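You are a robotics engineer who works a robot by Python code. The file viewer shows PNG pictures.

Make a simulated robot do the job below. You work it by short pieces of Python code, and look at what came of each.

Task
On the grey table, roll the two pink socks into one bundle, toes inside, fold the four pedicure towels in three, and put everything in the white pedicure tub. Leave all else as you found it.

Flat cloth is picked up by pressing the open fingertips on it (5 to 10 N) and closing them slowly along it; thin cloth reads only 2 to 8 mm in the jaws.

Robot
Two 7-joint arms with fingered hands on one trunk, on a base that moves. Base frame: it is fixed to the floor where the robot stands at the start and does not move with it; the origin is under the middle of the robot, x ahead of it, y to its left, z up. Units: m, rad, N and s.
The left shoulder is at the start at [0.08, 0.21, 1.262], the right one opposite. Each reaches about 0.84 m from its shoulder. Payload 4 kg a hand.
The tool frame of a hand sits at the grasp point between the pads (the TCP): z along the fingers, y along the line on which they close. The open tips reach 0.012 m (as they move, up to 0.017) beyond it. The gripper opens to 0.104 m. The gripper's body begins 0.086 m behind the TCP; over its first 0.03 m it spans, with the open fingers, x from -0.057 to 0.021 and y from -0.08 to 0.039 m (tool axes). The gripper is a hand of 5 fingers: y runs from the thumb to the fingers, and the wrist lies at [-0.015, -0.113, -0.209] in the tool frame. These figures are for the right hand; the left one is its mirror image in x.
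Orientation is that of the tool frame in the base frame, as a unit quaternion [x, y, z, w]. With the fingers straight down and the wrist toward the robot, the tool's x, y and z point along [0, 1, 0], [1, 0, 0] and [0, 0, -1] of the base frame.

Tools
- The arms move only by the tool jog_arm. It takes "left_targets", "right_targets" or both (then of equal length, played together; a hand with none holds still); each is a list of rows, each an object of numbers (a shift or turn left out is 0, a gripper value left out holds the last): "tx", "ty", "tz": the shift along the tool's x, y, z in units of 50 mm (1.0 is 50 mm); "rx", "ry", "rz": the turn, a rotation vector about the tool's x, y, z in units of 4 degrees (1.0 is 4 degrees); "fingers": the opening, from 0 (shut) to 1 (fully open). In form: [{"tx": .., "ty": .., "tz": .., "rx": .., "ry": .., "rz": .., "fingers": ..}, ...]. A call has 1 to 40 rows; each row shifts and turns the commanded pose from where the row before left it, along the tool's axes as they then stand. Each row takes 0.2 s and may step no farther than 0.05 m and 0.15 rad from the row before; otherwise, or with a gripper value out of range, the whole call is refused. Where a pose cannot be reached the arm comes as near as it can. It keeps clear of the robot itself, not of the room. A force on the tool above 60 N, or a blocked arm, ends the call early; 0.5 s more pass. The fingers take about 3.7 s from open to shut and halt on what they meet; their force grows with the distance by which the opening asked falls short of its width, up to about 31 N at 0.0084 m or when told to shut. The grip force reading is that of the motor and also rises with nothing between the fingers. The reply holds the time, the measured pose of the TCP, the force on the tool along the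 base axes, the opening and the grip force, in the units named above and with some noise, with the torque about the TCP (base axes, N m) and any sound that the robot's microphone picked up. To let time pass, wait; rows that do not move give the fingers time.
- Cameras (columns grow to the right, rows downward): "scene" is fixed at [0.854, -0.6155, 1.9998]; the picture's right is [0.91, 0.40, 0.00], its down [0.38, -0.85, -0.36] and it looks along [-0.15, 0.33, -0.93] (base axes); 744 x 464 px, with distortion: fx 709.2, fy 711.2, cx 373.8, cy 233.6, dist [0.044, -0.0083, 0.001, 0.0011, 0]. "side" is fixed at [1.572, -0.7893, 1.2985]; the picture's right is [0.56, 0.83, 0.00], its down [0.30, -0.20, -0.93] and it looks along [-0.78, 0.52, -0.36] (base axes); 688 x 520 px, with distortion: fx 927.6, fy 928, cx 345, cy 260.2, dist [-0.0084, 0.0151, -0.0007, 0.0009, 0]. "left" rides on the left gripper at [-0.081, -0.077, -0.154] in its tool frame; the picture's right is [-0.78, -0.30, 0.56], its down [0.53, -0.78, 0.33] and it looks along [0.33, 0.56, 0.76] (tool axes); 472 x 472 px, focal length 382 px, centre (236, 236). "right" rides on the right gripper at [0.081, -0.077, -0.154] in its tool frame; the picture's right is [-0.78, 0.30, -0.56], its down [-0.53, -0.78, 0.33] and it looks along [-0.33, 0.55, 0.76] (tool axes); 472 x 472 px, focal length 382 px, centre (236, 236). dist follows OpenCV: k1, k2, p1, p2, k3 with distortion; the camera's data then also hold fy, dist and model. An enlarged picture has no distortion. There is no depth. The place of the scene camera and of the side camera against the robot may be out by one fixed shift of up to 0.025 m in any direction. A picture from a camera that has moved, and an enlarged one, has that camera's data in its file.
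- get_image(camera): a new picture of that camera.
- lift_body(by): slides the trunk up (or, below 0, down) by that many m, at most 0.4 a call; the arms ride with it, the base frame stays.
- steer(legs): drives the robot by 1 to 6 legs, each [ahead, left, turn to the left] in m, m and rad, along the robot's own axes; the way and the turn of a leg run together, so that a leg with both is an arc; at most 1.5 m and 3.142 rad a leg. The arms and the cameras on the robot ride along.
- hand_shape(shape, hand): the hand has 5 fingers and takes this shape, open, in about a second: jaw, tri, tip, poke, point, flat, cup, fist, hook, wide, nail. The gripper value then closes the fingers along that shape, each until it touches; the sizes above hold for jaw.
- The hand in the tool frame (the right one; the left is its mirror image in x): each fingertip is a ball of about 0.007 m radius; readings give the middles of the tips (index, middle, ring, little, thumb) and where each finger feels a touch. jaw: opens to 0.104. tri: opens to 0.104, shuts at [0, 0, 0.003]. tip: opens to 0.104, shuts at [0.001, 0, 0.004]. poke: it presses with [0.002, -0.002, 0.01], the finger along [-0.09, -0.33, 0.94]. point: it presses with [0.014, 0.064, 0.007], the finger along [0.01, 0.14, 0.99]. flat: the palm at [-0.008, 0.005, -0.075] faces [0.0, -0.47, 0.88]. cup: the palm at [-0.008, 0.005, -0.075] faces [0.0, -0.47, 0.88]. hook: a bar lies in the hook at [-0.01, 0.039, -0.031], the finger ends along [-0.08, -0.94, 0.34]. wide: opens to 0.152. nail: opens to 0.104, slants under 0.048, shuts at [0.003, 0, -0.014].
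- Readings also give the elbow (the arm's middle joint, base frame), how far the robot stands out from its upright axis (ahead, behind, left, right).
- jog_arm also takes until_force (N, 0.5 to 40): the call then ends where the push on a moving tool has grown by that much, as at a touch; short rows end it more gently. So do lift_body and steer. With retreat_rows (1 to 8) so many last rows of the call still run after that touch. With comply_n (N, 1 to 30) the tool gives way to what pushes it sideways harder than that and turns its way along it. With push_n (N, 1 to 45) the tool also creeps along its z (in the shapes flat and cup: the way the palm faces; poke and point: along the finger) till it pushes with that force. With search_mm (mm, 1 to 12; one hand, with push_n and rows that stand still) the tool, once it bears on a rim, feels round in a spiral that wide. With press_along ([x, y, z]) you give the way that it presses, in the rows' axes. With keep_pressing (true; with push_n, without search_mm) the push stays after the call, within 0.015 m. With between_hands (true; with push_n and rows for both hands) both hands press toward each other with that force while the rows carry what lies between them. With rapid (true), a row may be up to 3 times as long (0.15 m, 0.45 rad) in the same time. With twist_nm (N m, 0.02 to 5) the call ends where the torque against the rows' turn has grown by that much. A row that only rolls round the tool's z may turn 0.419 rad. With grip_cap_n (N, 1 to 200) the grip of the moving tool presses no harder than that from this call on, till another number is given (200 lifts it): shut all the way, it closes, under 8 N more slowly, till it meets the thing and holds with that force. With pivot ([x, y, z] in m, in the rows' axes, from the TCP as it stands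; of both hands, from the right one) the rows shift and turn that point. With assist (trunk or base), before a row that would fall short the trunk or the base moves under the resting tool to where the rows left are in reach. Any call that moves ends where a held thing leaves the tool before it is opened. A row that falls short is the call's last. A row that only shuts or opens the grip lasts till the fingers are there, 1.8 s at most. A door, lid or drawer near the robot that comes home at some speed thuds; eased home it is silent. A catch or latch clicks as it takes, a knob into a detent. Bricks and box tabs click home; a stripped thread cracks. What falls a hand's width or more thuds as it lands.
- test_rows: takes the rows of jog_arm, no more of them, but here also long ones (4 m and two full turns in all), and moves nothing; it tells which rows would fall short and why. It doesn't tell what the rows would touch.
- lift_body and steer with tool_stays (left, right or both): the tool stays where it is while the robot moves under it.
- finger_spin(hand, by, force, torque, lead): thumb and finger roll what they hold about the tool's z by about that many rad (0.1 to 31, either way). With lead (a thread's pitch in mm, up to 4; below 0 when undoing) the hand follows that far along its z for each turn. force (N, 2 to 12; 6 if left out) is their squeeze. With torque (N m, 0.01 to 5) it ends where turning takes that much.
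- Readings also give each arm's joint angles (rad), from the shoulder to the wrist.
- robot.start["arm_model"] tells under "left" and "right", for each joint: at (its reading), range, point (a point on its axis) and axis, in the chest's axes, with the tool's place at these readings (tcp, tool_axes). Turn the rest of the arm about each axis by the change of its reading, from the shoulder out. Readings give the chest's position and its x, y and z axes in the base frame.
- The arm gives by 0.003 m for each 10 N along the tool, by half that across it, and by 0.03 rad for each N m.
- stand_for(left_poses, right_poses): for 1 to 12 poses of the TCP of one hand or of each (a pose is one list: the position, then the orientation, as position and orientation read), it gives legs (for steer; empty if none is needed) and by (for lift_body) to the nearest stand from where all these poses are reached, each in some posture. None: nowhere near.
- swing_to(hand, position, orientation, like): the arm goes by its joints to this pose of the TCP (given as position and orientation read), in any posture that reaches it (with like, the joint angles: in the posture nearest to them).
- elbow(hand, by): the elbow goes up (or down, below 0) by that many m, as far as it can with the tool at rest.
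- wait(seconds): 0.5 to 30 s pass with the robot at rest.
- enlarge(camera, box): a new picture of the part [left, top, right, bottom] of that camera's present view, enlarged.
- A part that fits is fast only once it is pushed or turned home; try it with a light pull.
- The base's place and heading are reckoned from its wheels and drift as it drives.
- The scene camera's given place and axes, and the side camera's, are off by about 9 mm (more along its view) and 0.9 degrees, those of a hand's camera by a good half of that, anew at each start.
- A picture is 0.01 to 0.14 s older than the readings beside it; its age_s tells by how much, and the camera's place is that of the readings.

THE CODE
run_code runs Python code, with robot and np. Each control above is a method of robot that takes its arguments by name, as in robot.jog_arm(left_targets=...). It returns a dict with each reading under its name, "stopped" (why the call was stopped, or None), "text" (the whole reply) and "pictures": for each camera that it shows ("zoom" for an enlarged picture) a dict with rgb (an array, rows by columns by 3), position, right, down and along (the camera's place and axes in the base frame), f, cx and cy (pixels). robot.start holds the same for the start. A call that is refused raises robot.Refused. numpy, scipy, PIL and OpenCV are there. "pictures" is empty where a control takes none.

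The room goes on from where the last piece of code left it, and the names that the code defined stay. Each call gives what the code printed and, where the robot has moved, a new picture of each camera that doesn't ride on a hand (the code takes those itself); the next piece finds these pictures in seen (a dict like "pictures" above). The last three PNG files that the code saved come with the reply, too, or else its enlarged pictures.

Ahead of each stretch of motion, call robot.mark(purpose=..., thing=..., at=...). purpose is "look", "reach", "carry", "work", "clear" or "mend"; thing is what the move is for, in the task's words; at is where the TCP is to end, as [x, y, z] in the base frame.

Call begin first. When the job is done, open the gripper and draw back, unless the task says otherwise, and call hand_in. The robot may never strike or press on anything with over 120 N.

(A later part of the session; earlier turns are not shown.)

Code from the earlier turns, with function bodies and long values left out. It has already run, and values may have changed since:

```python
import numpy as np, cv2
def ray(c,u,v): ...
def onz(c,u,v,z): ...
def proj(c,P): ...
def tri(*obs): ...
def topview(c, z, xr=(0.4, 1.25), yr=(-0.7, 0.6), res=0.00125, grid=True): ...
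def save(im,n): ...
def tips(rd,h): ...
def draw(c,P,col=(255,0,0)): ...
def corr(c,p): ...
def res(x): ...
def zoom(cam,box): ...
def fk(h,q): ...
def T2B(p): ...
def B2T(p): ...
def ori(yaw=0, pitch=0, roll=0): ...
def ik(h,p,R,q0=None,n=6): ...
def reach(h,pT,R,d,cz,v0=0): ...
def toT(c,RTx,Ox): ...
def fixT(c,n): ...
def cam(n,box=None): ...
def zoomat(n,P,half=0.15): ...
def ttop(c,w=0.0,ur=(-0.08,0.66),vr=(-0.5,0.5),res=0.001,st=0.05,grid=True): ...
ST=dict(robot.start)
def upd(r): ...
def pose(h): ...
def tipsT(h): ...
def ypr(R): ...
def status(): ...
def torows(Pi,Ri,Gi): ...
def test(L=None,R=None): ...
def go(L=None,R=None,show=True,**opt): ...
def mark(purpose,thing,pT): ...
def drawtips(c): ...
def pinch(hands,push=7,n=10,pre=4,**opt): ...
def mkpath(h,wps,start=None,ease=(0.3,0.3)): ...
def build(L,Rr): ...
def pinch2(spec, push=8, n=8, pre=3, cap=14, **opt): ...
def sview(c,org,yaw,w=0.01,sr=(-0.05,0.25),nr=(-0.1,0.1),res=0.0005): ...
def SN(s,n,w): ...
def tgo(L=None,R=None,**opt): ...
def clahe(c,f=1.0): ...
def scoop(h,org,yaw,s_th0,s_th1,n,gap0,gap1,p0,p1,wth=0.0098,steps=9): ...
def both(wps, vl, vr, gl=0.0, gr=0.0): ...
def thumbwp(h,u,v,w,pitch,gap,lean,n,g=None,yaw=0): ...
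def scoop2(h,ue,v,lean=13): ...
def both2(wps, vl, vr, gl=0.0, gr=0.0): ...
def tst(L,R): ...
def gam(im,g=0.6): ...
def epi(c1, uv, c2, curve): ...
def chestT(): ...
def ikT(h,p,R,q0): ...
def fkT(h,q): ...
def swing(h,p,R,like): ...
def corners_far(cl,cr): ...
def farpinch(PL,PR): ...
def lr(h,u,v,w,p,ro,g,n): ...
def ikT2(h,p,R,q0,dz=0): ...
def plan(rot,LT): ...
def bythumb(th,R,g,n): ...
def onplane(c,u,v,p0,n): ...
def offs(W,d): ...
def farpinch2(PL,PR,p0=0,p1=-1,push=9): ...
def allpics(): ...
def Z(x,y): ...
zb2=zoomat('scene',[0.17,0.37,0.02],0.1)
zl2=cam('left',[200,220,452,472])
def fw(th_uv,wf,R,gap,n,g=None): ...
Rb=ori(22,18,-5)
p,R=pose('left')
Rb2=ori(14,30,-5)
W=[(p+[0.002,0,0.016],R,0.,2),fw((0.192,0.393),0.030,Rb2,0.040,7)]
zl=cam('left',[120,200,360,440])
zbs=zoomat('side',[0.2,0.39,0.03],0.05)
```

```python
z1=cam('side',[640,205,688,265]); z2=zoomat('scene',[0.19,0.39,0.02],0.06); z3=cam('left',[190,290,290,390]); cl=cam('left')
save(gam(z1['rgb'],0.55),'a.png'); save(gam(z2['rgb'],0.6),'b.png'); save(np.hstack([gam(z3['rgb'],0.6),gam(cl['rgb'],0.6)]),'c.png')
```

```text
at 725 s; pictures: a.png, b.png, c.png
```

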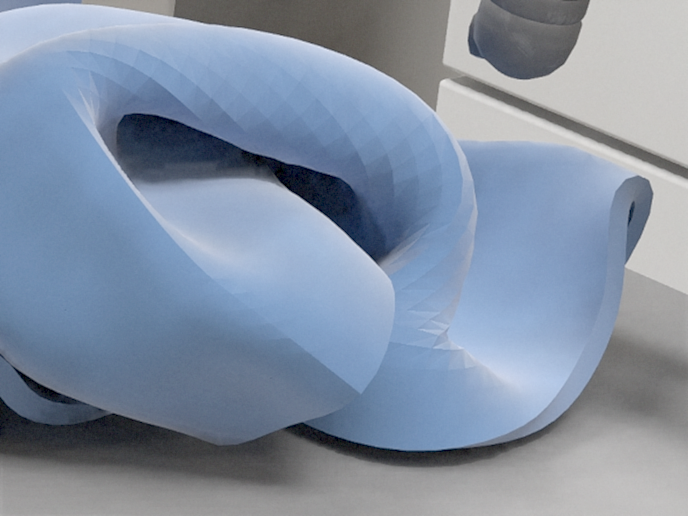

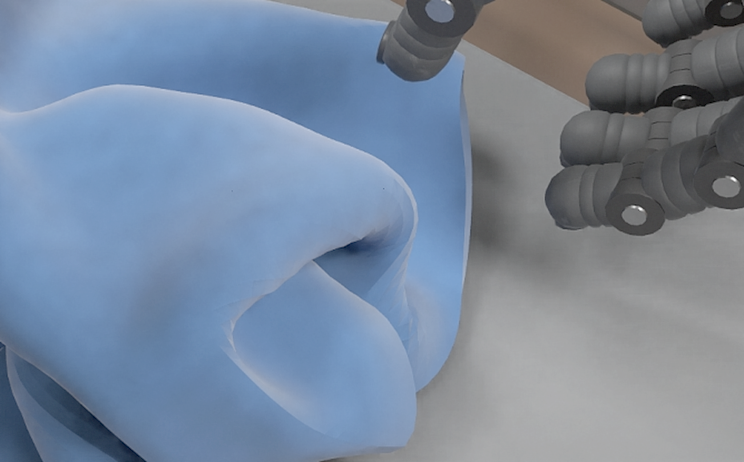

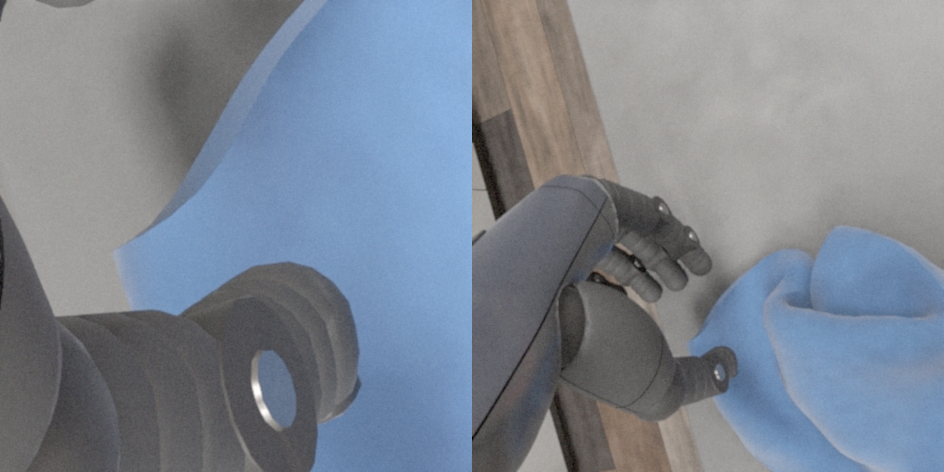

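```python
print(robot.start['arm_model']['left']['range'])
q0=np.array(ST['left_joint angles'])
for yaw in (-70,-90,-110,-130):
    for pitch,lean in ((0,5),(20,5),(20,25),(30,5)):
        print(yaw,pitch,lean,ikT2('left',[0.142,0.272,0.02],ori(yaw,pitch,-lean),q0))
q0r=np.array(ST['right_joint angles'])
for yaw in (10,25,45):
    print('R',yaw,ikT2('right',[0.15,0.28,0.02],ori(yaw,-30,15),q0r))
zA=zoomat('scene',[0.14,0.29,0.01],0.055); zAs=zoomat('side',[0.14,0.29,0.02],0.05)
save(gam(zA['rgb'],0.6),'a.png'); save(gam(zAs['rgb'],0.6),'b.png')
```

```text
[[-1.8675, 1.8675], [-1.15192, 2.16421], [-2.56563, 2.56563], [0.03491, 2.56563], [-2.86234, 2.86234], [-2.00713, 2.00713], [-3.00197, 3.00197]]
-70 0 5 (np.float64(0.0), array([ 0.86,  0.13, -0.25,  1.49,  0.65, -1.83, -1.7 ]), array([-0.11,  0.22,  0.19]), array([0.13, 0.39, 0.23]))
-70 20 5 (np.float64(0.0), array([ 0.56,  0.1 , -0.19,  1.61,  0.32, -1.78, -1.49]), array([-0.11,  0.21,  0.19]), array([0.16, 0.32, 0.25]))
-70 20 25 (np.float64(0.0), array([ 0.74,  0.34, -0.48,  1.28,  0.52, -1.91, -1.23]), array([-0.07,  0.27,  0.21]), array([0.22, 0.35, 0.23]))
-70 30 5 (np.float64(0.0), array([ 0.45,  0.11, -0.22,  1.61,  0.16, -1.77, -1.38]), array([-0.11,  0.21,  0.19]), array([0.17, 0.28, 0.26]))
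-90 0 5 (np.float64(0.0), array([ 1.14,  0.29, -0.76,  1.37,  0.79, -1.88, -1.83]), array([-0.1 ,  0.27,  0.2 ]), array([0.18, 0.39, 0.23]))
-90 20 5 (np.float64(0.0), array([ 0.8 ,  0.15, -0.52,  1.57,  0.35, -1.84, -1.75]), array([-0.11,  0.23,  0.19]), array([0.18, 0.31, 0.25]))
-90 20 25 (np.float64(0.0), array([ 0.99,  0.54, -1.12,  1.24,  0.83, -1.85, -1.29]), array([-0.06,  0.34,  0.23]), array([0.24, 0.32, 0.23]))
-90 30 5 (np.float64(0.0), array([ 0.47,  0.1 , -0.28,  1.62,  0.14, -1.81, -1.69]), array([-0.11,  0.21,  0.19]), array([0.18, 0.27, 0.26]))
-110 0 5 (np.float64(0.0), array([ 1.16,  0.47, -1.07,  1.28,  0.96, -1.89, -1.97]), array([-0.09,  0.33,  0.22]), array([0.21, 0.37, 0.23]))
-110 20 5 (np.float64(0.0), array([ 0.7 ,  0.17, -0.47,  1.55,  0.3 , -1.92, -2.05]), array([-0.1 ,  0.23,  0.19]), array([0.19, 0.29, 0.25]))
-110 20 25 (np.float64(0.0), array([ 0.89,  0.53, -1.12,  1.25,  0.73, -1.92, -1.54]), array([-0.04,  0.33,  0.23]), array([0.25, 0.28, 0.23]))
-110 30 5 (np.float64(0.0), array([ 0.65,  0.09, -0.5 ,  1.64,  0.12, -1.83, -1.99]), array([-0.12,  0.22,  0.19]), array([0.17, 0.26, 0.26]))
-130 0 5 (np.float64(0.0), array([ 1.11,  0.69, -1.39,  1.22,  1.18, -1.84, -2.11]), array([-0.06,  0.38,  0.26]), array([0.24, 0.34, 0.23]))
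-130 20 5 (np.float64(0.0), array([ 0.88,  0.2 , -0.75,  1.55,  0.3 , -1.96, -2.3 ]), array([-0.1 ,  0.25,  0.2 ]), array([0.19, 0.28, 0.25]))
-130 20 25 (np.float64(0.0), array([ 0.89,  0.59, -1.31,  1.29,  0.75, -1.93, -1.72]), array([-0.03,  0.34,  0.24]), array([0.25, 0.24, 0.23]))
-130 30 5 (np.float64(0.0), array([ 0.75,  0.06, -0.63,  1.67,  0.07, -1.85, -2.33]), array([-0.13,  0.21,  0.19]), array([0.16, 0.25, 0.26]))
R 10 (np.float64(0.0), array([ 1.3 , -0.66, -1.89,  0.77, -2.27, -0.57,  2.07]), array([-0.19, -0.05,  0.25]), array([-0.03,  0.18,  0.13]))
R 25 (np.float64(0.0), array([ 1.22, -0.64, -1.64,  0.94,  0.35,  0.15, -0.77]), array([-0.2 , -0.06,  0.25]), array([0.  , 0.13, 0.13]))
R 45 (np.float64(0.0), array([-1.08,  0.28,  0.05,  1.  , -0.24, -0.09,  0.48]), array([-0.09, -0.16,  0.2 ]), array([0.06, 0.09, 0.13]))
at 725 s; pictures: a.png, b.png
```

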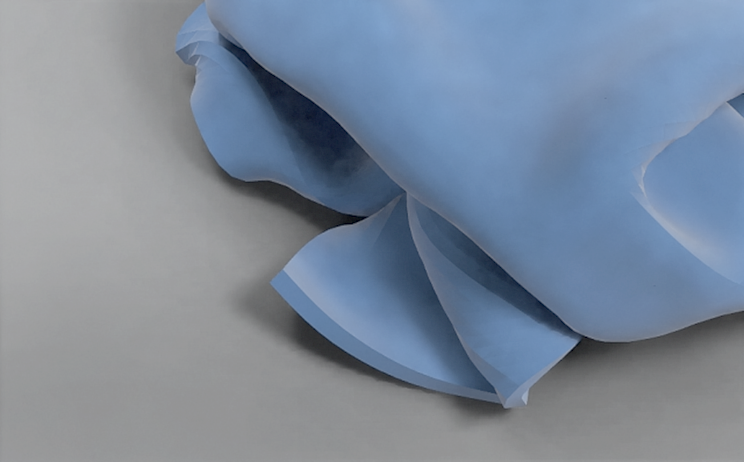

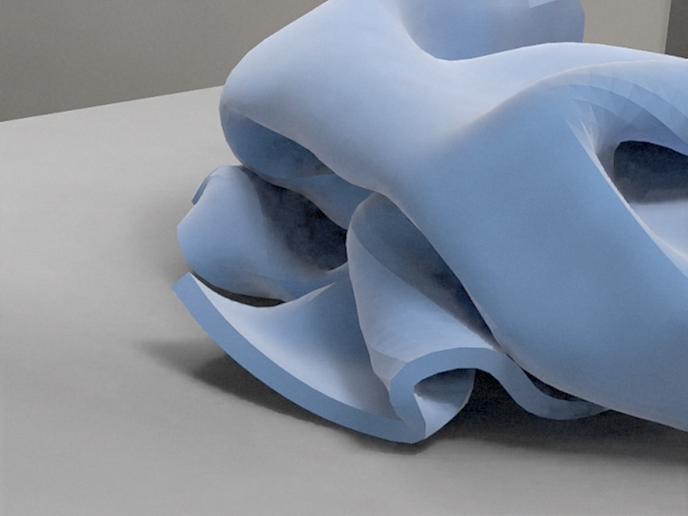

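```python
print('top',tri((zA,285,268),(zAs,190,272))); print('bot',tri((zA,272,284),(zAs,173,287)))
lo=[(272,284),(310,325),(360,360),(420,385),(500,402)]
for uv in [(200,325),(250,370),(300,405),(360,432)]: print('long bottom',epi(zAs,uv,zA,lo))
sh=[(285,268),(300,248),(322,234),(350,226),(375,214),(400,195)]
for uv in [(215,292),(250,306),(290,300),(325,283),(345,265)]: print('short',epi(zAs,uv,zA,sh))
print('S top',tri((zA,520,400),(zAs,395,378)), tri((zA,408,195),(zAs,375,192)))
print('heap lip',[epi(zAs,uv,zA,[(215,20),(250,60),(320,110),(370,165),(410,192),(500,265),(580,335),(620,342)]) for uv in [(300,160),(380,192),(440,270),(500,345)]])
```

```text
top (array([0.1288, 0.2632, 0.0191]), [0.0009, 0.0009])
bot (array([0.1279, 0.26  , 0.0162]), [0.0007, 0.0007])
long bottom (array([0.13 , 0.265, 0.008]), 0.0)
long bottom (array([0.149, 0.262, 0.006]), 0.0)
long bottom (array([0.161, 0.265, 0.003]), 0.0001)
long bottom (array([0.173, 0.269, 0.001]), 0.0001)
short (array([0.128, 0.269, 0.013]), 0.0)
short (array([0.127, 0.279, 0.009]), 0.0)
short (array([0.131, 0.285, 0.01 ]), 0.0)
short (array([0.136, 0.288, 0.015]), 0.0)
short (array([0.139, 0.29 , 0.02 ]), 0.0)
S top (array([0.1905, 0.2619, 0.0196]), [0.0015, 0.0015]) (array([0.1469, 0.2866, 0.0363]), [0.0018, 0.0018])
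heap lip [(array([0.116, 0.296, 0.032]), 0.0), (array([0.159, 0.28 , 0.042]), 0.0001), (array([0.171, 0.285, 0.03 ]), 0.0), (array([0.186, 0.288, 0.02 ]), 0.0)]
at 725 s; pictures: none, as the robot has not moved
```

```python
zC=cam('side',[585,185,645,230]); save(gam(zC['rgb'],0.8),'a.png')
zC2=cam('scene',[450,0,530,50]); save(gam(zC2['rgb'],0.7),'b.png')
```

```text
at 725 s; pictures: a.png, b.png
```

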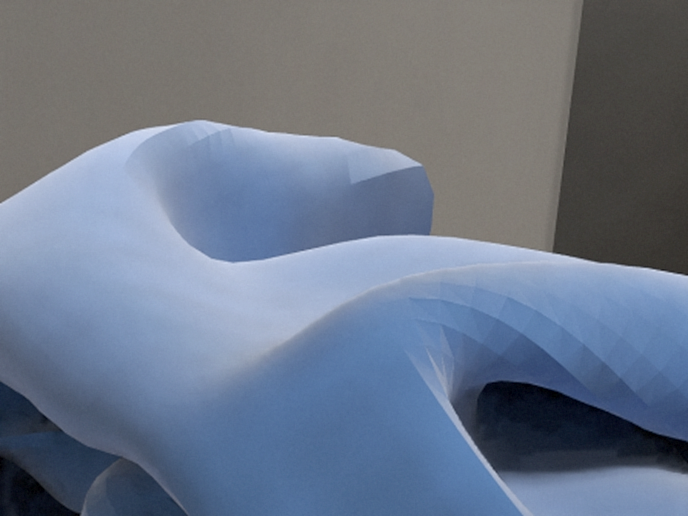

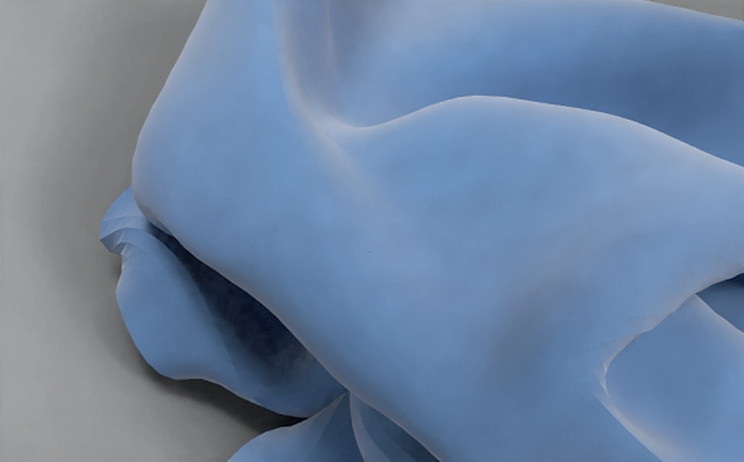

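```python
Ac=np.array([0.1285,0.262]); dd=np.array([np.cos(np.radians(47)),np.sin(np.radians(47))]); sd_=np.array([dd[1],-dd[0]])
Ra=ori(-133,30,-3)
Wtop=fw(Ac+dd*0.017+sd_*0.003,0.055,Ra,0.024,10)
mark('reach','blue pedicure towel',[0.137,0.27,0.02])
r=tgo([([0.205,0.375,0.10],ori(-15,30,-5),0.36,5),([0.165,0.30,0.115],ori(-70,30,-4),0.3,7),Wtop],None)
if r:
    print(tipsT('left').round(3))
    zl=cam('left',[150,220,390,460]); zAs=zoomat('side',[0.14,0.28,0.03],0.06)
    save(gam(zl['rgb'],0.6),'a.png'); save(gam(zAs['rgb'],0.7),'b.png')
    print(proj(zl,[0.1288,0.2632,0.0191]),proj(zAs,tipsT('left')).round(0))
```

```text
["left joints allow a turn about the tool's z of: [2.618, -2.618]", 'stops so far: 1']
t 730.4 stopped None
left p [0.1294 0.2599 0.0679] ypr [-132.9   29.8   -2.8] F [-0.9 -3.   0.5] w 0.0258 gf 0.1 tipw [0.0543 0.0543 0.0573 0.0649 0.0755] q [ 1.46  0.13 -1.41  1.86  0.21 -1.99 -2.27]
right p [ 0.2807 -0.149   0.1907] ypr [ 0.1 -8.  29.9] F [-2.7 -2.2  0.4] w 0.051 gf 0.1 tipw [0.1951 0.1873 0.1816 0.1852 0.1843] q [ 0.78  0.13 -0.66  1.94  0.6  -1.26  0.09]
[[0.115 0.253 0.054]
 [0.128 0.242 0.054]
 [0.139 0.229 0.057]
 [0.145 0.212 0.065]
 [0.142 0.274 0.075]]
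[[227.0395 131.9352]] [[192. 143.]
 [183. 166.]
 [169. 177.]
 [127. 162.]
 [353.  75.]]
at 730 s; pictures: scene, side, a.png, b.png
```

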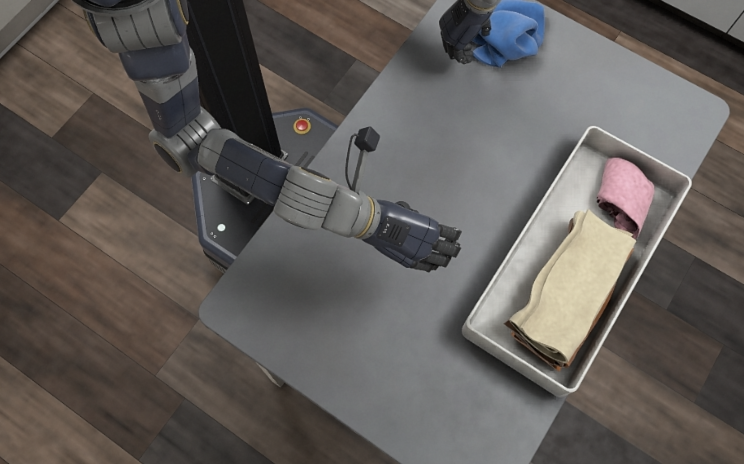

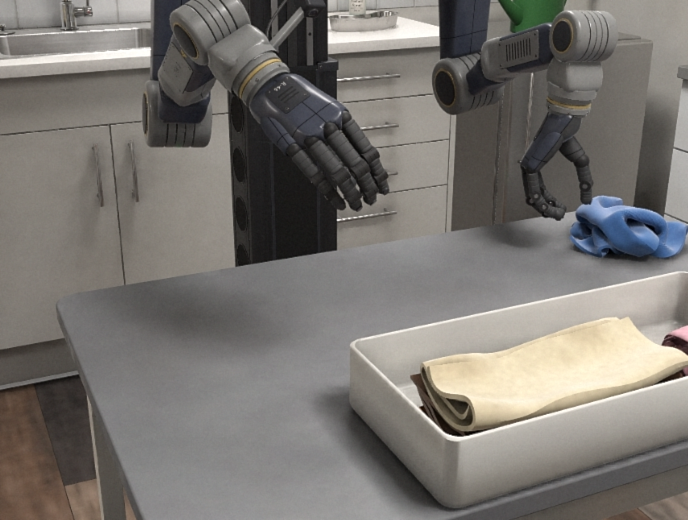

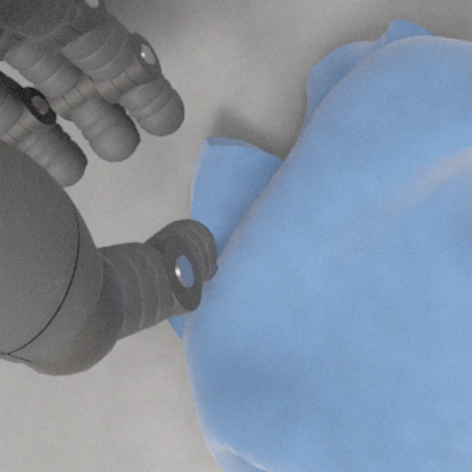

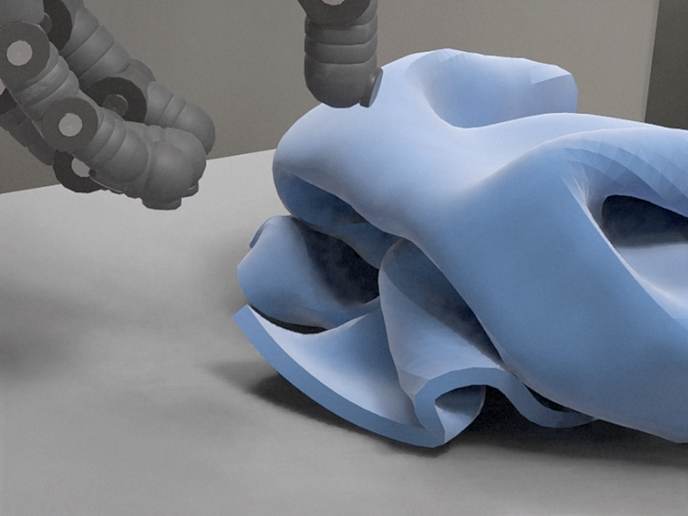

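```python
print(proj(zl,tipsT('left')).round(0))
print(onz(zl,208,139,0.019), onz(zl,208,139,0.022), zl['position'])
print(tri((zl,208,139),(zAs,247,305)))
zA=zoomat('scene',[0.13,0.26,0.04],0.055); save(gam(zA['rgb'],0.6),'a.png'); print(proj(zA,tipsT('left')).round(0))
```

```text
[[175.  99.]
 [124. 129.]
 [ 68. 157.]
 [ -2. 165.]
 [201. 248.]]
[0.1329 0.2579 0.019 ] [0.1321 0.2585 0.022 ] [0.0681 0.3014 0.2436]
(array([0.1326, 0.2585, 0.0206]), [0.0003, 0.0003])
[[310. 184.]
 [331. 247.]
 [347. 305.]
 [338. 350.]
 [476. 121.]]
at 730 s; pictures: a.png
```

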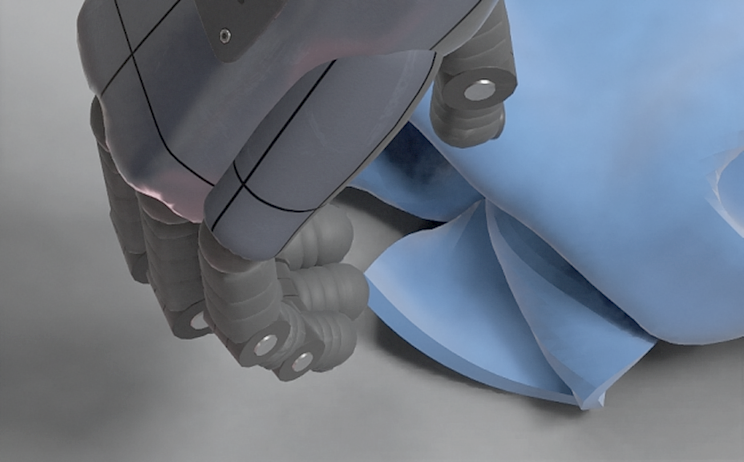

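```python
Ac=np.array([0.131,0.2625])
def TH(s,o=0.003): return Ac+dd*s+sd_*o
W=[fw(TH(0.016),0.025,Ra,0.024,3),fw(TH(0.017),0.0112,Ra,0.024,3),fw(TH(0.025),0.011,Ra,0.018,3)]
r=tgo(W,None)
print(tipsT('left').round(3))
zl=cam('left',[150,220,350,420]); zAs=zoomat('side',[0.14,0.27,0.02],0.045)
save(gam(zl['rgb'],0.6),'a.png'); save(gam(zAs['rgb'],0.7),'b.png')
```

```text
["left joints allow a turn about the tool's z of: [2.618, -3.491]", 'stops so far: 1']
t 732.6 stopped None
left p [0.1393 0.2667 0.0236] ypr [-132.9   29.8   -2.8] F [-0.2 -3.4 -0.5] w 0.018 gf 0.0 tipw [0.0146 0.0123 0.0162 0.0248 0.0269] q [ 1.42  0.06 -1.3   1.72  0.11 -1.85 -2.38]
right p [ 0.2808 -0.149   0.1907] ypr [ 0.1 -8.  29.9] F [-2.5 -2.5  0.7] w 0.051 gf 0.1 tipw [0.1951 0.1873 0.1816 0.1852 0.1843] q [ 0.78  0.13 -0.66  1.94  0.6  -1.26  0.09]
[[0.128 0.263 0.015]
 [0.139 0.25  0.012]
 [0.153 0.24  0.016]
 [0.159 0.224 0.025]
 [0.146 0.274 0.027]]
at 733 s; pictures: scene, side, a.png, b.png
```

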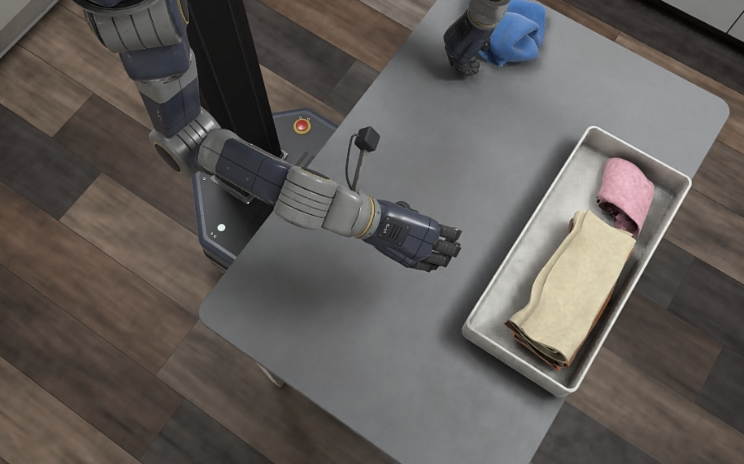

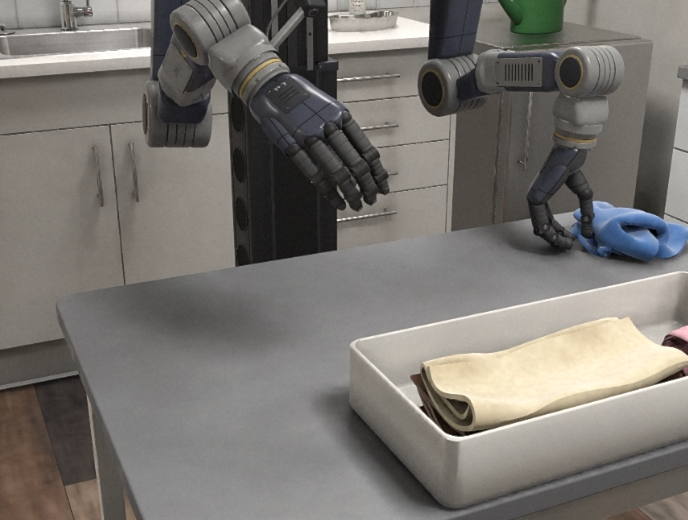

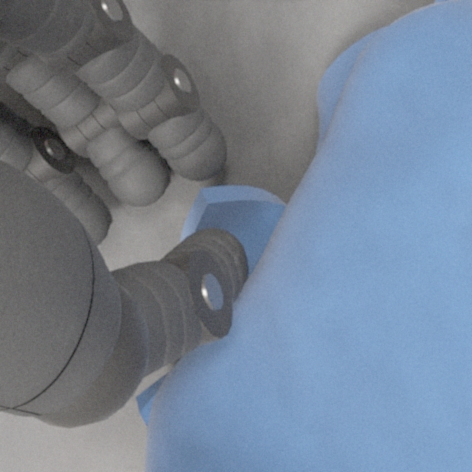

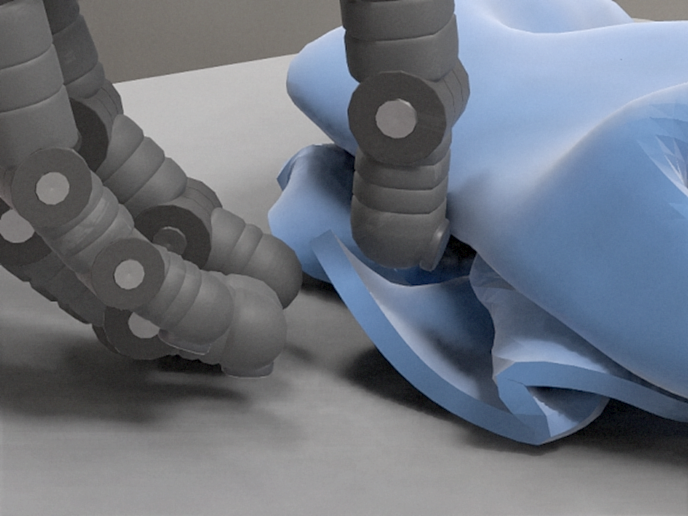

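```python
W=[fw(TH(0.027,0.001),0.0112,Ra,0.008,3),fw(TH(0.027,0.001),0.0114,Ra,0.004,2,g=0.),fw(TH(0.027,0.001),0.0114,Ra,0.004,2,g=0.)]
r=tgo(W,None,grip_cap_n=15)
print(ST['left_fingertips'],tipsT('left').round(3))
zl=cam('left',[150,220,350,420]); zAs=zoomat('side',[0.14,0.27,0.02],0.045)
save(gam(zl['rgb'],0.6),'a.png'); save(gam(zAs['rgb'],0.7),'b.png')
```

```text
['left_mean force: [-1.31, -3.3, 0.23]', 'right_mean force: [-2.87, -2.08, 0.64]', "left joints allow a turn about the tool's z of: [2.618, -3.316]", 'stops so far: 1']
t 734.7 stopped None
left p [0.1434 0.2747 0.0199] ypr [-133.1   30.4   -3.4] F [-0.9 -3.4  0.2] w 0.0051 gf 15.4 tipw [0.0138 0.0126 0.0162 0.0253 0.0209] q [ 1.4   0.09 -1.3   1.69  0.14 -1.83 -2.37]
right p [ 0.2808 -0.149   0.1907] ypr [ 0.1 -8.  29.9] F [-2.5 -2.6  0.5] w 0.051 gf 0.0 tipw [0.1951 0.1873 0.1816 0.1852 0.1843] q [ 0.78  0.13 -0.66  1.94  0.6  -1.26  0.09]
[[-0.0071, 0.0077, 0.0029], [0.0109, 0.0087, 0.0027], [0.0277, 0.0046, -0.0001], [0.043, 0.0061, -0.0125], [-0.0004, -0.0054, 0.002]] [[0.134 0.276 0.014]
 [0.147 0.263 0.013]
 [0.161 0.253 0.016]
 [0.168 0.237 0.025]
 [0.147 0.279 0.021]]
at 735 s; pictures: scene, side, a.png, b.png
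```

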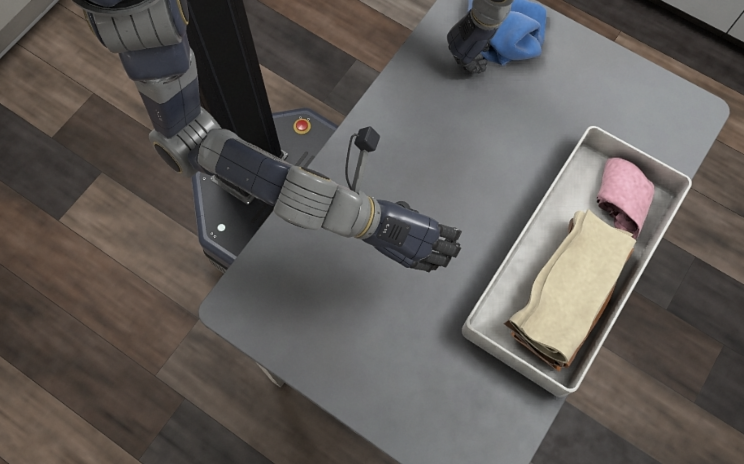

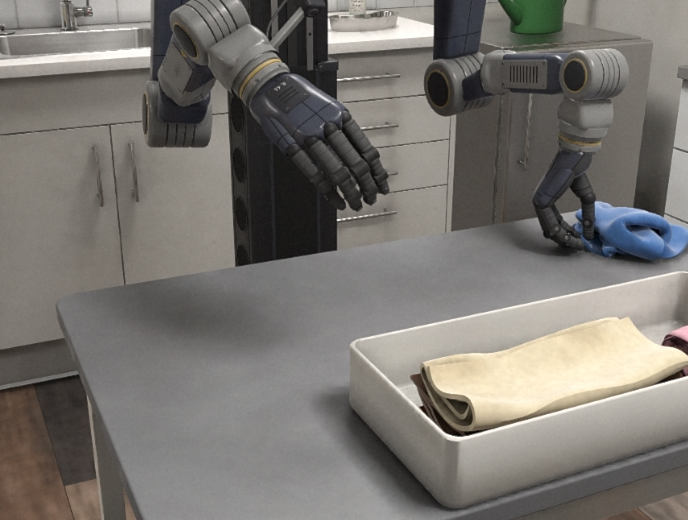

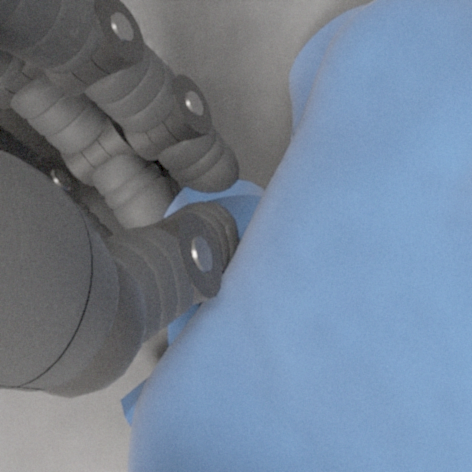

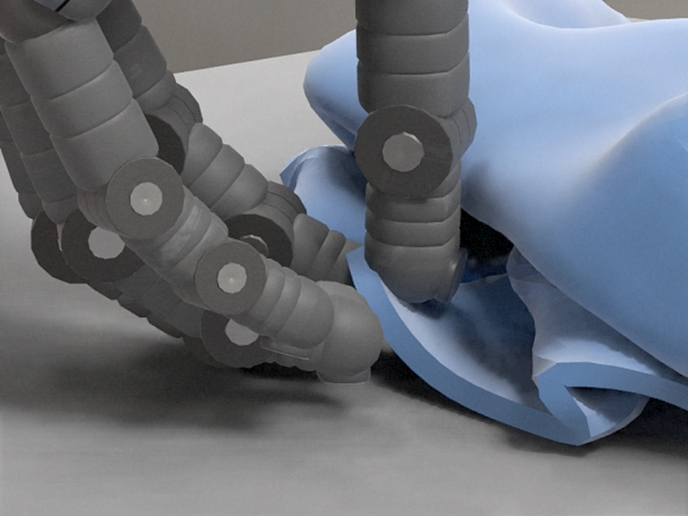

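```python
p,R=pose('left')
P1=p+[-0.008,-0.03,0.006]; P2=p+[-0.008,-0.095,0.004]
mark('work','blue pedicure towel',P2)
r=tgo([(P1,ori(-128,30,-3),0.,4),(P2,ori(-115,30,-3),0.,6)],None)
print(ST['left_fingertips'],tipsT('left').round(3))
zl=cam('left'); zAs=zoomat('side',[0.14,0.24,0.02],0.08); zA=zoomat('scene',[0.14,0.26,0.02],0.11)
save(gam(cv2.resize(zl['rgb'],(708,708)),0.6),'a.png'); save(gam(zAs['rgb'],0.7),'b.png'); save(gam(zA['rgb'],0.7),'c.png')
```

```text
["left joints allow a turn about the tool's z of: [2.967, -0.873]", 'stops so far: 1']
t 737.1 stopped None
left p [0.1358 0.1797 0.0242] ypr [-115.5   29.6   -3. ] F [-1.6 -1.4  1.2] w 0.0051 gf 14.6 tipw [0.0182 0.017  0.0207 0.03   0.0263] q [ 1.14  0.09 -1.35  1.71  0.21 -1.8  -1.74]
right p [ 0.2809 -0.1491  0.1906] ypr [ 0.1 -8.  29.9] F [-2.7 -2.3  1.2] w 0.051 gf 0.1 tipw [0.195  0.1872 0.1815 0.1851 0.1842] q [ 0.78  0.13 -0.66  1.94  0.6  -1.26  0.09]
[[-0.0071, 0.0077, 0.0029], [0.0109, 0.0087, 0.0027], [0.0277, 0.0046, -0.0001], [0.043, 0.0061, -0.0125], [-0.0003, -0.0058, 0.0009]] [[0.127 0.178 0.018]
 [0.143 0.17  0.017]
 [0.159 0.165 0.021]
 [0.171 0.152 0.03 ]
 [0.138 0.185 0.026]]
at 737 s; pictures: scene, side, a.png, b.png, c.png
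```

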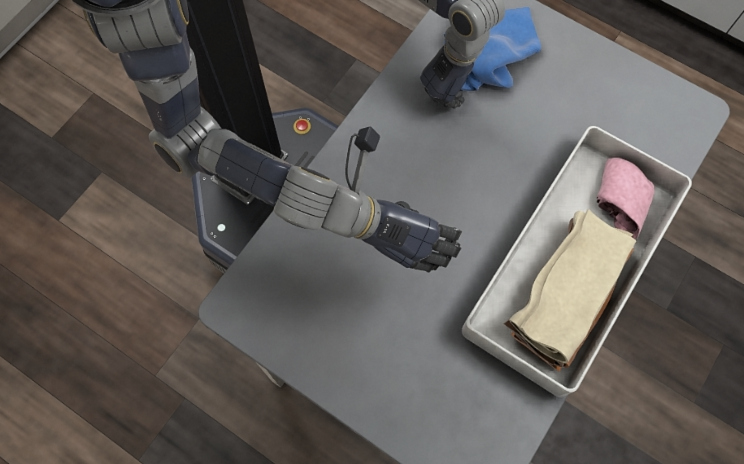

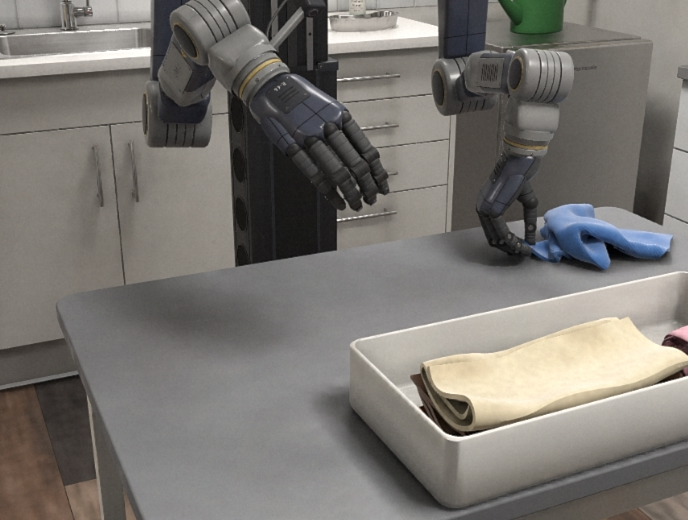

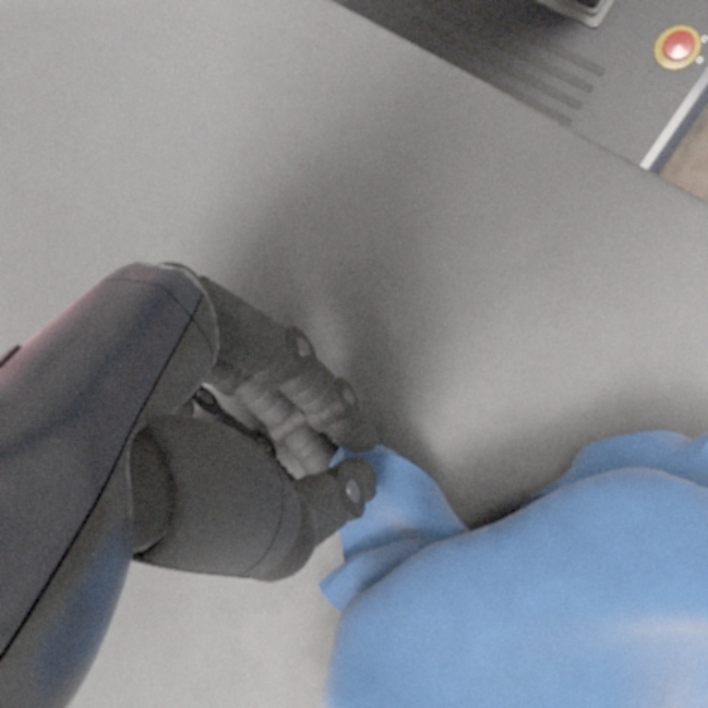

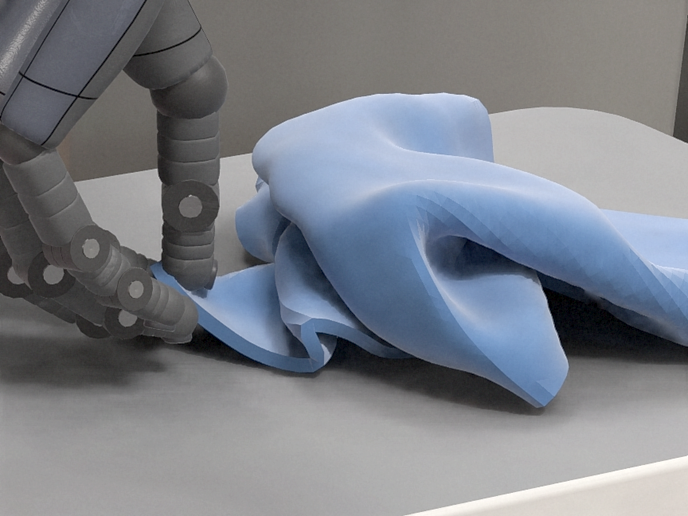

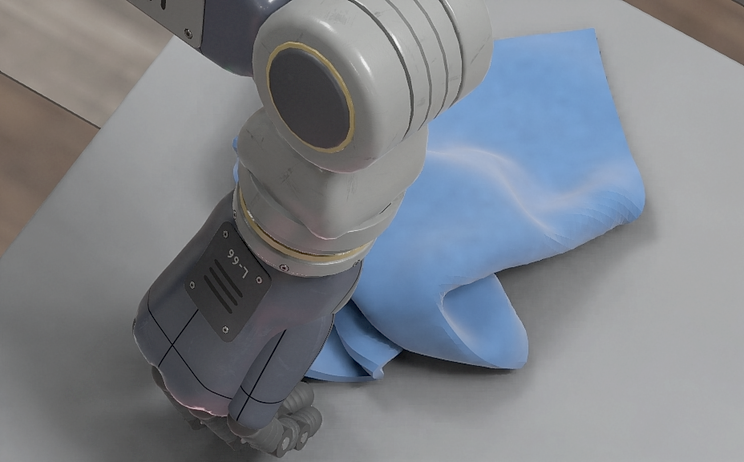

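```python
s=472/708
def Lp(x,y): return (zl,x*s+5,y*s-3)
print('S tip',tri(Lp(322,585),(zAs,305,325)), tri((zA,378,372),(zAs,305,325)))
print('corner',tri(Lp(337,450),(zAs,160,263)))
ridge=[(322*s+5,585*s-3),(350*s+5,560*s-3),(400*s+5,540*s-3),(435*s+5,540*s-3)]
for uv in [(283,300),(275,265),(280,235)]: print('ridge',epi(zAs,uv,zl,ridge))
sh=[(x*s+5,y*s-3) for x,y in [(345,447),(385,447),(420,470),(445,497),(467,528)]]
for uv in [(220,275),(250,267),(272,263)]: print('index-side edge',epi(zAs,uv,zl,sh))
lip=[(x*s+5,y*s-3) for x,y in [(335,630),(370,590),(430,548),(500,520),(560,487)]]
for uv in [(290,222),(320,275)]: print('lip',epi(zAs,uv,zl,lip))
print(proj(zl,tipsT('left'))/s)
```

```text
S tip (array([0.1789, 0.1947, 0.0203]), [0.0004, 0.0004]) (array([0.1789, 0.1963, 0.0205]), [0.0009, 0.0009])
corner (array([0.1331, 0.1753, 0.0271]), [0.0007, 0.0007])
ridge (array([0.166, 0.197, 0.023]), 0.0)
ridge (array([0.16 , 0.197, 0.032]), 0.0)
ridge (array([0.164, 0.195, 0.043]), 0.0)
index-side edge (array([0.126, 0.204, 0.017]), 0.0)
index-side edge (array([0.128, 0.213, 0.018]), 0.0)
index-side edge (array([0.13 , 0.219, 0.019]), 0.0)
lip (array([0.148, 0.211, 0.04 ]), 0.0)
lip (array([0.168, 0.208, 0.03 ]), 0.0)
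[[369.0577 430.988 ]
 [326.9014 453.9472]
 [288.5274 485.72  ]
 [231.0258 496.5913]
 [362.2256 475.5559]]
at 737 s; pictures: none, as the robot has not moved
```

```python
Ra2=ori(-113,27,-3)
W=[fw((0.1415,0.198),0.0135,Ra2,0.016,3),fw((0.142,0.2005),0.0112,Ra2,0.015,2),fw((0.1425,0.201),0.0112,Ra2,0.004,3,g=0.),fw((0.1425,0.201),0.0112,Ra2,0.004,2,g=0.)]
mark('reach','blue pedicure towel',W[-1][0])
r=tgo(W,None,grip_cap_n=15)
print(ST['left_fingertips'],tipsT('left').round(3))
zl=cam('left',[150,220,350,420]); zAs=zoomat('side',[0.14,0.2,0.02],0.045)
save(gam(zl['rgb'],0.6),'a.png'); save(gam(zAs['rgb'],0.7),'b.png')
```

```text
['left_mean force: [-1.77, -2.69, 0.69]', 'right_mean force: [-3.12, -1.89, 1.0]', "left joints allow a turn about the tool's z of: [2.967, -1.745]", 'stops so far: 1']
t 739.6 stopped None
left p [0.1385 0.1925 0.0194] ypr [-112.7   27.2   -3. ] F [-1.1 -2.9  0.8] w 0.0 gf 14.7 tipw [0.0133 0.0151 0.018  0.028  0.02  ] q [ 1.17  0.12 -1.31  1.68  0.27 -1.79 -1.75]
right p [ 0.2807 -0.1491  0.1907] ypr [ 0.1 -8.  29.9] F [-2.8 -2.3  0.9] w 0.051 gf 0.0 tipw [0.1951 0.1873 0.1816 0.1852 0.1843] q [ 0.78  0.13 -0.66  1.94  0.6  -1.26  0.09]
[[-0.0074, 0.005, 0.0046], [0.0109, 0.0013, 0.0036], [0.0282, 0.0004, -0.0001], [0.0432, 0.0024, -0.0132], [0.0001, -0.0101, 0.0045]] [[0.131 0.193 0.013]
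 [0.149 0.189 0.015]
 [0.165 0.182 0.018]
 [0.176 0.169 0.028]
 [0.143 0.203 0.02 ]]
at 740 s; pictures: scene, side, a.png, b.png
```

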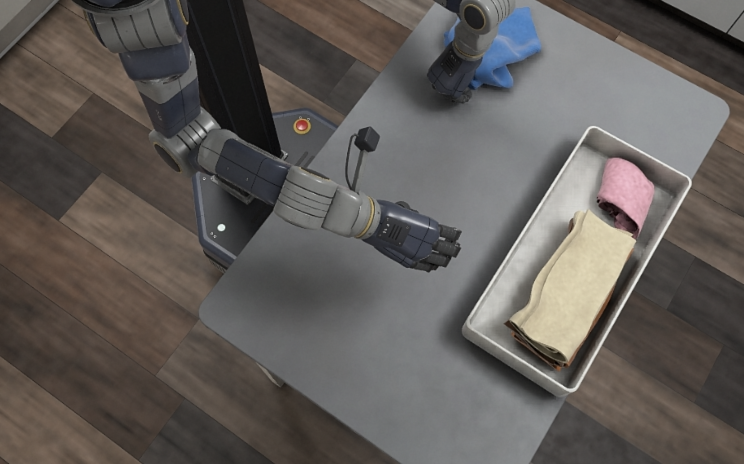

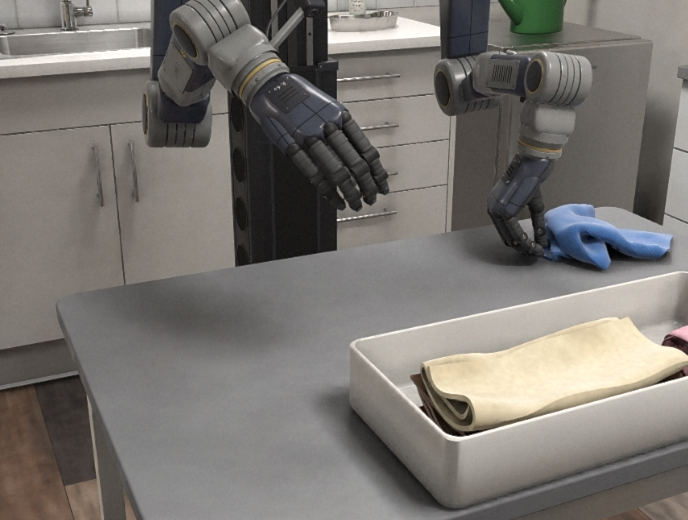

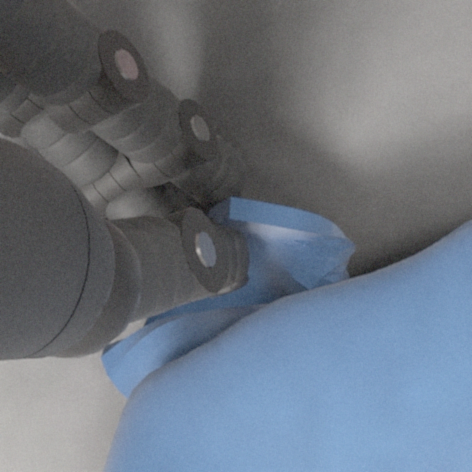

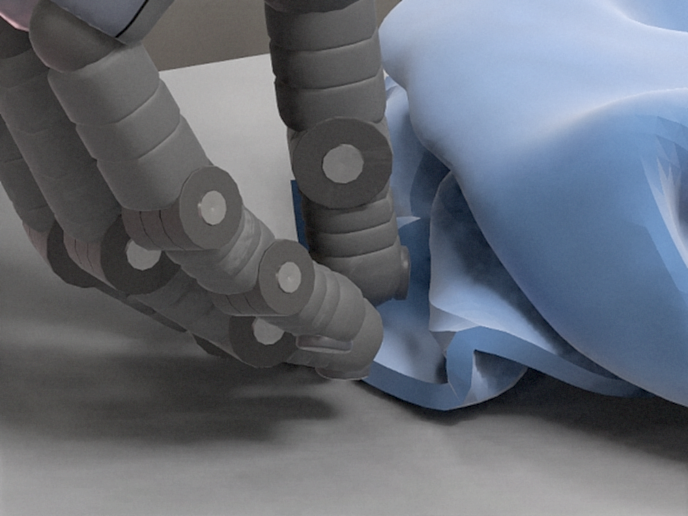

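```python
p,R=pose('left')
mark('work','blue pedicure towel',p+[0.01,-0.01,0.06])
r=tgo([(p+[0.004,-0.004,0.02],R,0.,3),(p+[0.012,-0.008,0.06],ori(-108,25,-5),0.,4)],None)
print(ST['left_fingertips'],tipsT('left').round(3))
zl=cam('left',[150,220,350,420]); zAs=zoomat('side',[0.15,0.2,0.06],0.06)
save(gam(zl['rgb'],0.6),'a.png'); save(gam(zAs['rgb'],0.7),'b.png')
```

```text
["left joints allow a turn about the tool's z of: [2.793, -1.047]", 'stops so far: 1']
t 741.5 stopped None
left p [0.1503 0.1845 0.0797] ypr [-107.9   25.    -5. ] F [-2.  -2.   0.6] w 0.0 gf 14.4 tipw [0.074  0.0769 0.0774 0.0872 0.0783] q [ 0.91  0.34 -1.16  1.75  0.55 -1.93 -1.44]
right p [ 0.2808 -0.149   0.1907] ypr [ 0.1 -8.  29.9] F [-2.7 -2.6  0.7] w 0.051 gf 0.1 tipw [0.1951 0.1873 0.1816 0.1852 0.1843] q [ 0.78  0.13 -0.66  1.94  0.6  -1.26  0.09]
[[-0.0075, 0.0036, 0.0052], [0.0109, -0.0029, 0.0035], [0.0282, 0.0004, -0.0001], [0.0432, 0.0024, -0.0132], [0.0026, -0.0083, 0.0052]] [[0.142 0.186 0.074]
 [0.162 0.186 0.077]
 [0.177 0.176 0.077]
 [0.19  0.165 0.087]
 [0.155 0.193 0.078]]
at 742 s; pictures: scene, side, a.png, b.png
```

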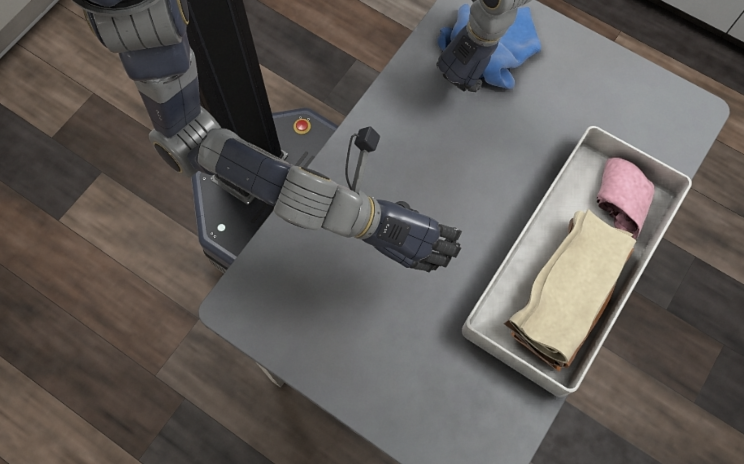

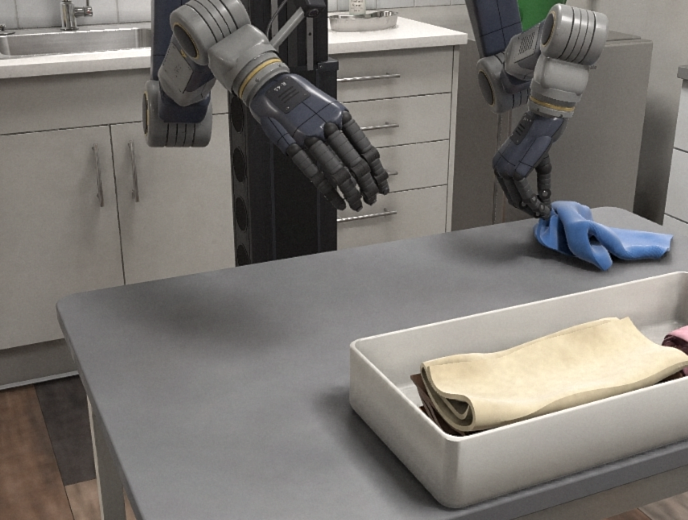

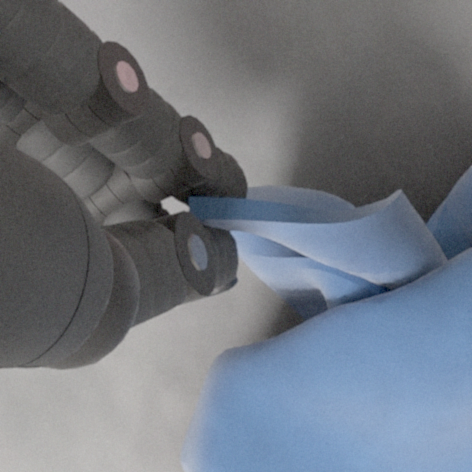

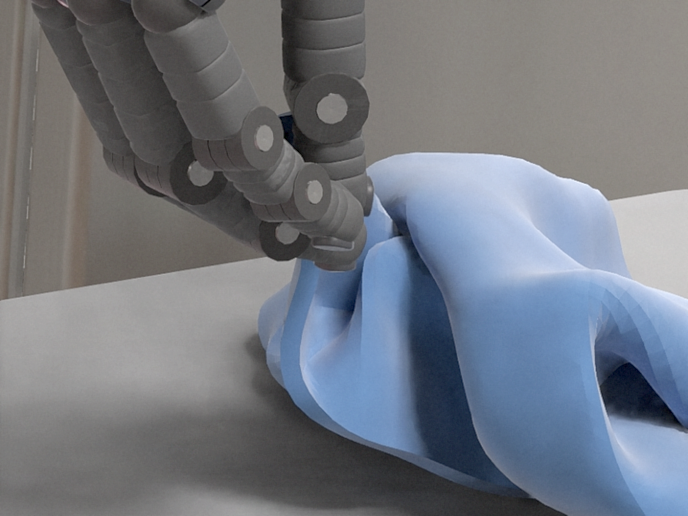

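```python
p,R=pose('left')
off=np.array([12,-7])*472/200/(472/240)
def T(q): return R.inv().apply(np.array(q)-p).round(3)
c=tri((zl,190+off[0],207+off[1]),(zAs,283,120)); print('corner',c,T(c[0]))
for px in [(260,210),(330,215),(365,208),(400,192),(445,265),(330,312),(400,290)]:
    o,d=ray(zl,px[0]+off[0],px[1]+off[1]); print(px,[(T(o+d*t).tolist(),round(float((o+d*t)[2]),3)) for t in (0.175,0.19,0.205)])
zA=zoomat('scene',[0.14,0.22,0.05],0.08); save(gam(zA['rgb'],0.7),'a.png')
zr=cam('right'); save(gam(zr['rgb'],0.7),'b.png')
```

```text
corner (array([0.1439, 0.1851, 0.0937]), [0.0008, 0.0008]) [-0.007 -0.005 -0.013]
(260, 210) [([-0.018, -0.01, -0.006], 0.091), ([-0.012, -0.004, 0.007], 0.076), ([-0.007, 0.001, 0.02], 0.062)]
(330, 215) [([-0.028, -0.016, 0.0], 0.088), ([-0.023, -0.01, 0.014], 0.073), ([-0.019, -0.005, 0.027], 0.059)]
(365, 208) [([-0.034, -0.017, 0.003], 0.087), ([-0.03, -0.012, 0.016], 0.072), ([-0.026, -0.006, 0.03], 0.057)]
(400, 192) [([-0.041, -0.017, 0.005], 0.086), ([-0.037, -0.011, 0.018], 0.071), ([-0.034, -0.006, 0.032], 0.056)]
(445, 265) [([-0.041, -0.031, 0.01], 0.087), ([-0.038, -0.027, 0.024], 0.073), ([-0.034, -0.023, 0.038], 0.058)]
(330, 312) [([-0.02, -0.031, 0.003], 0.092), ([-0.014, -0.027, 0.016], 0.077), ([-0.009, -0.023, 0.03], 0.063)]
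(400, 290) [([-0.032, -0.032, 0.007], 0.089), ([-0.028, -0.028, 0.021], 0.074), ([-0.024, -0.024, 0.035], 0.06)]
at 746 s; pictures: a.png, b.png
```

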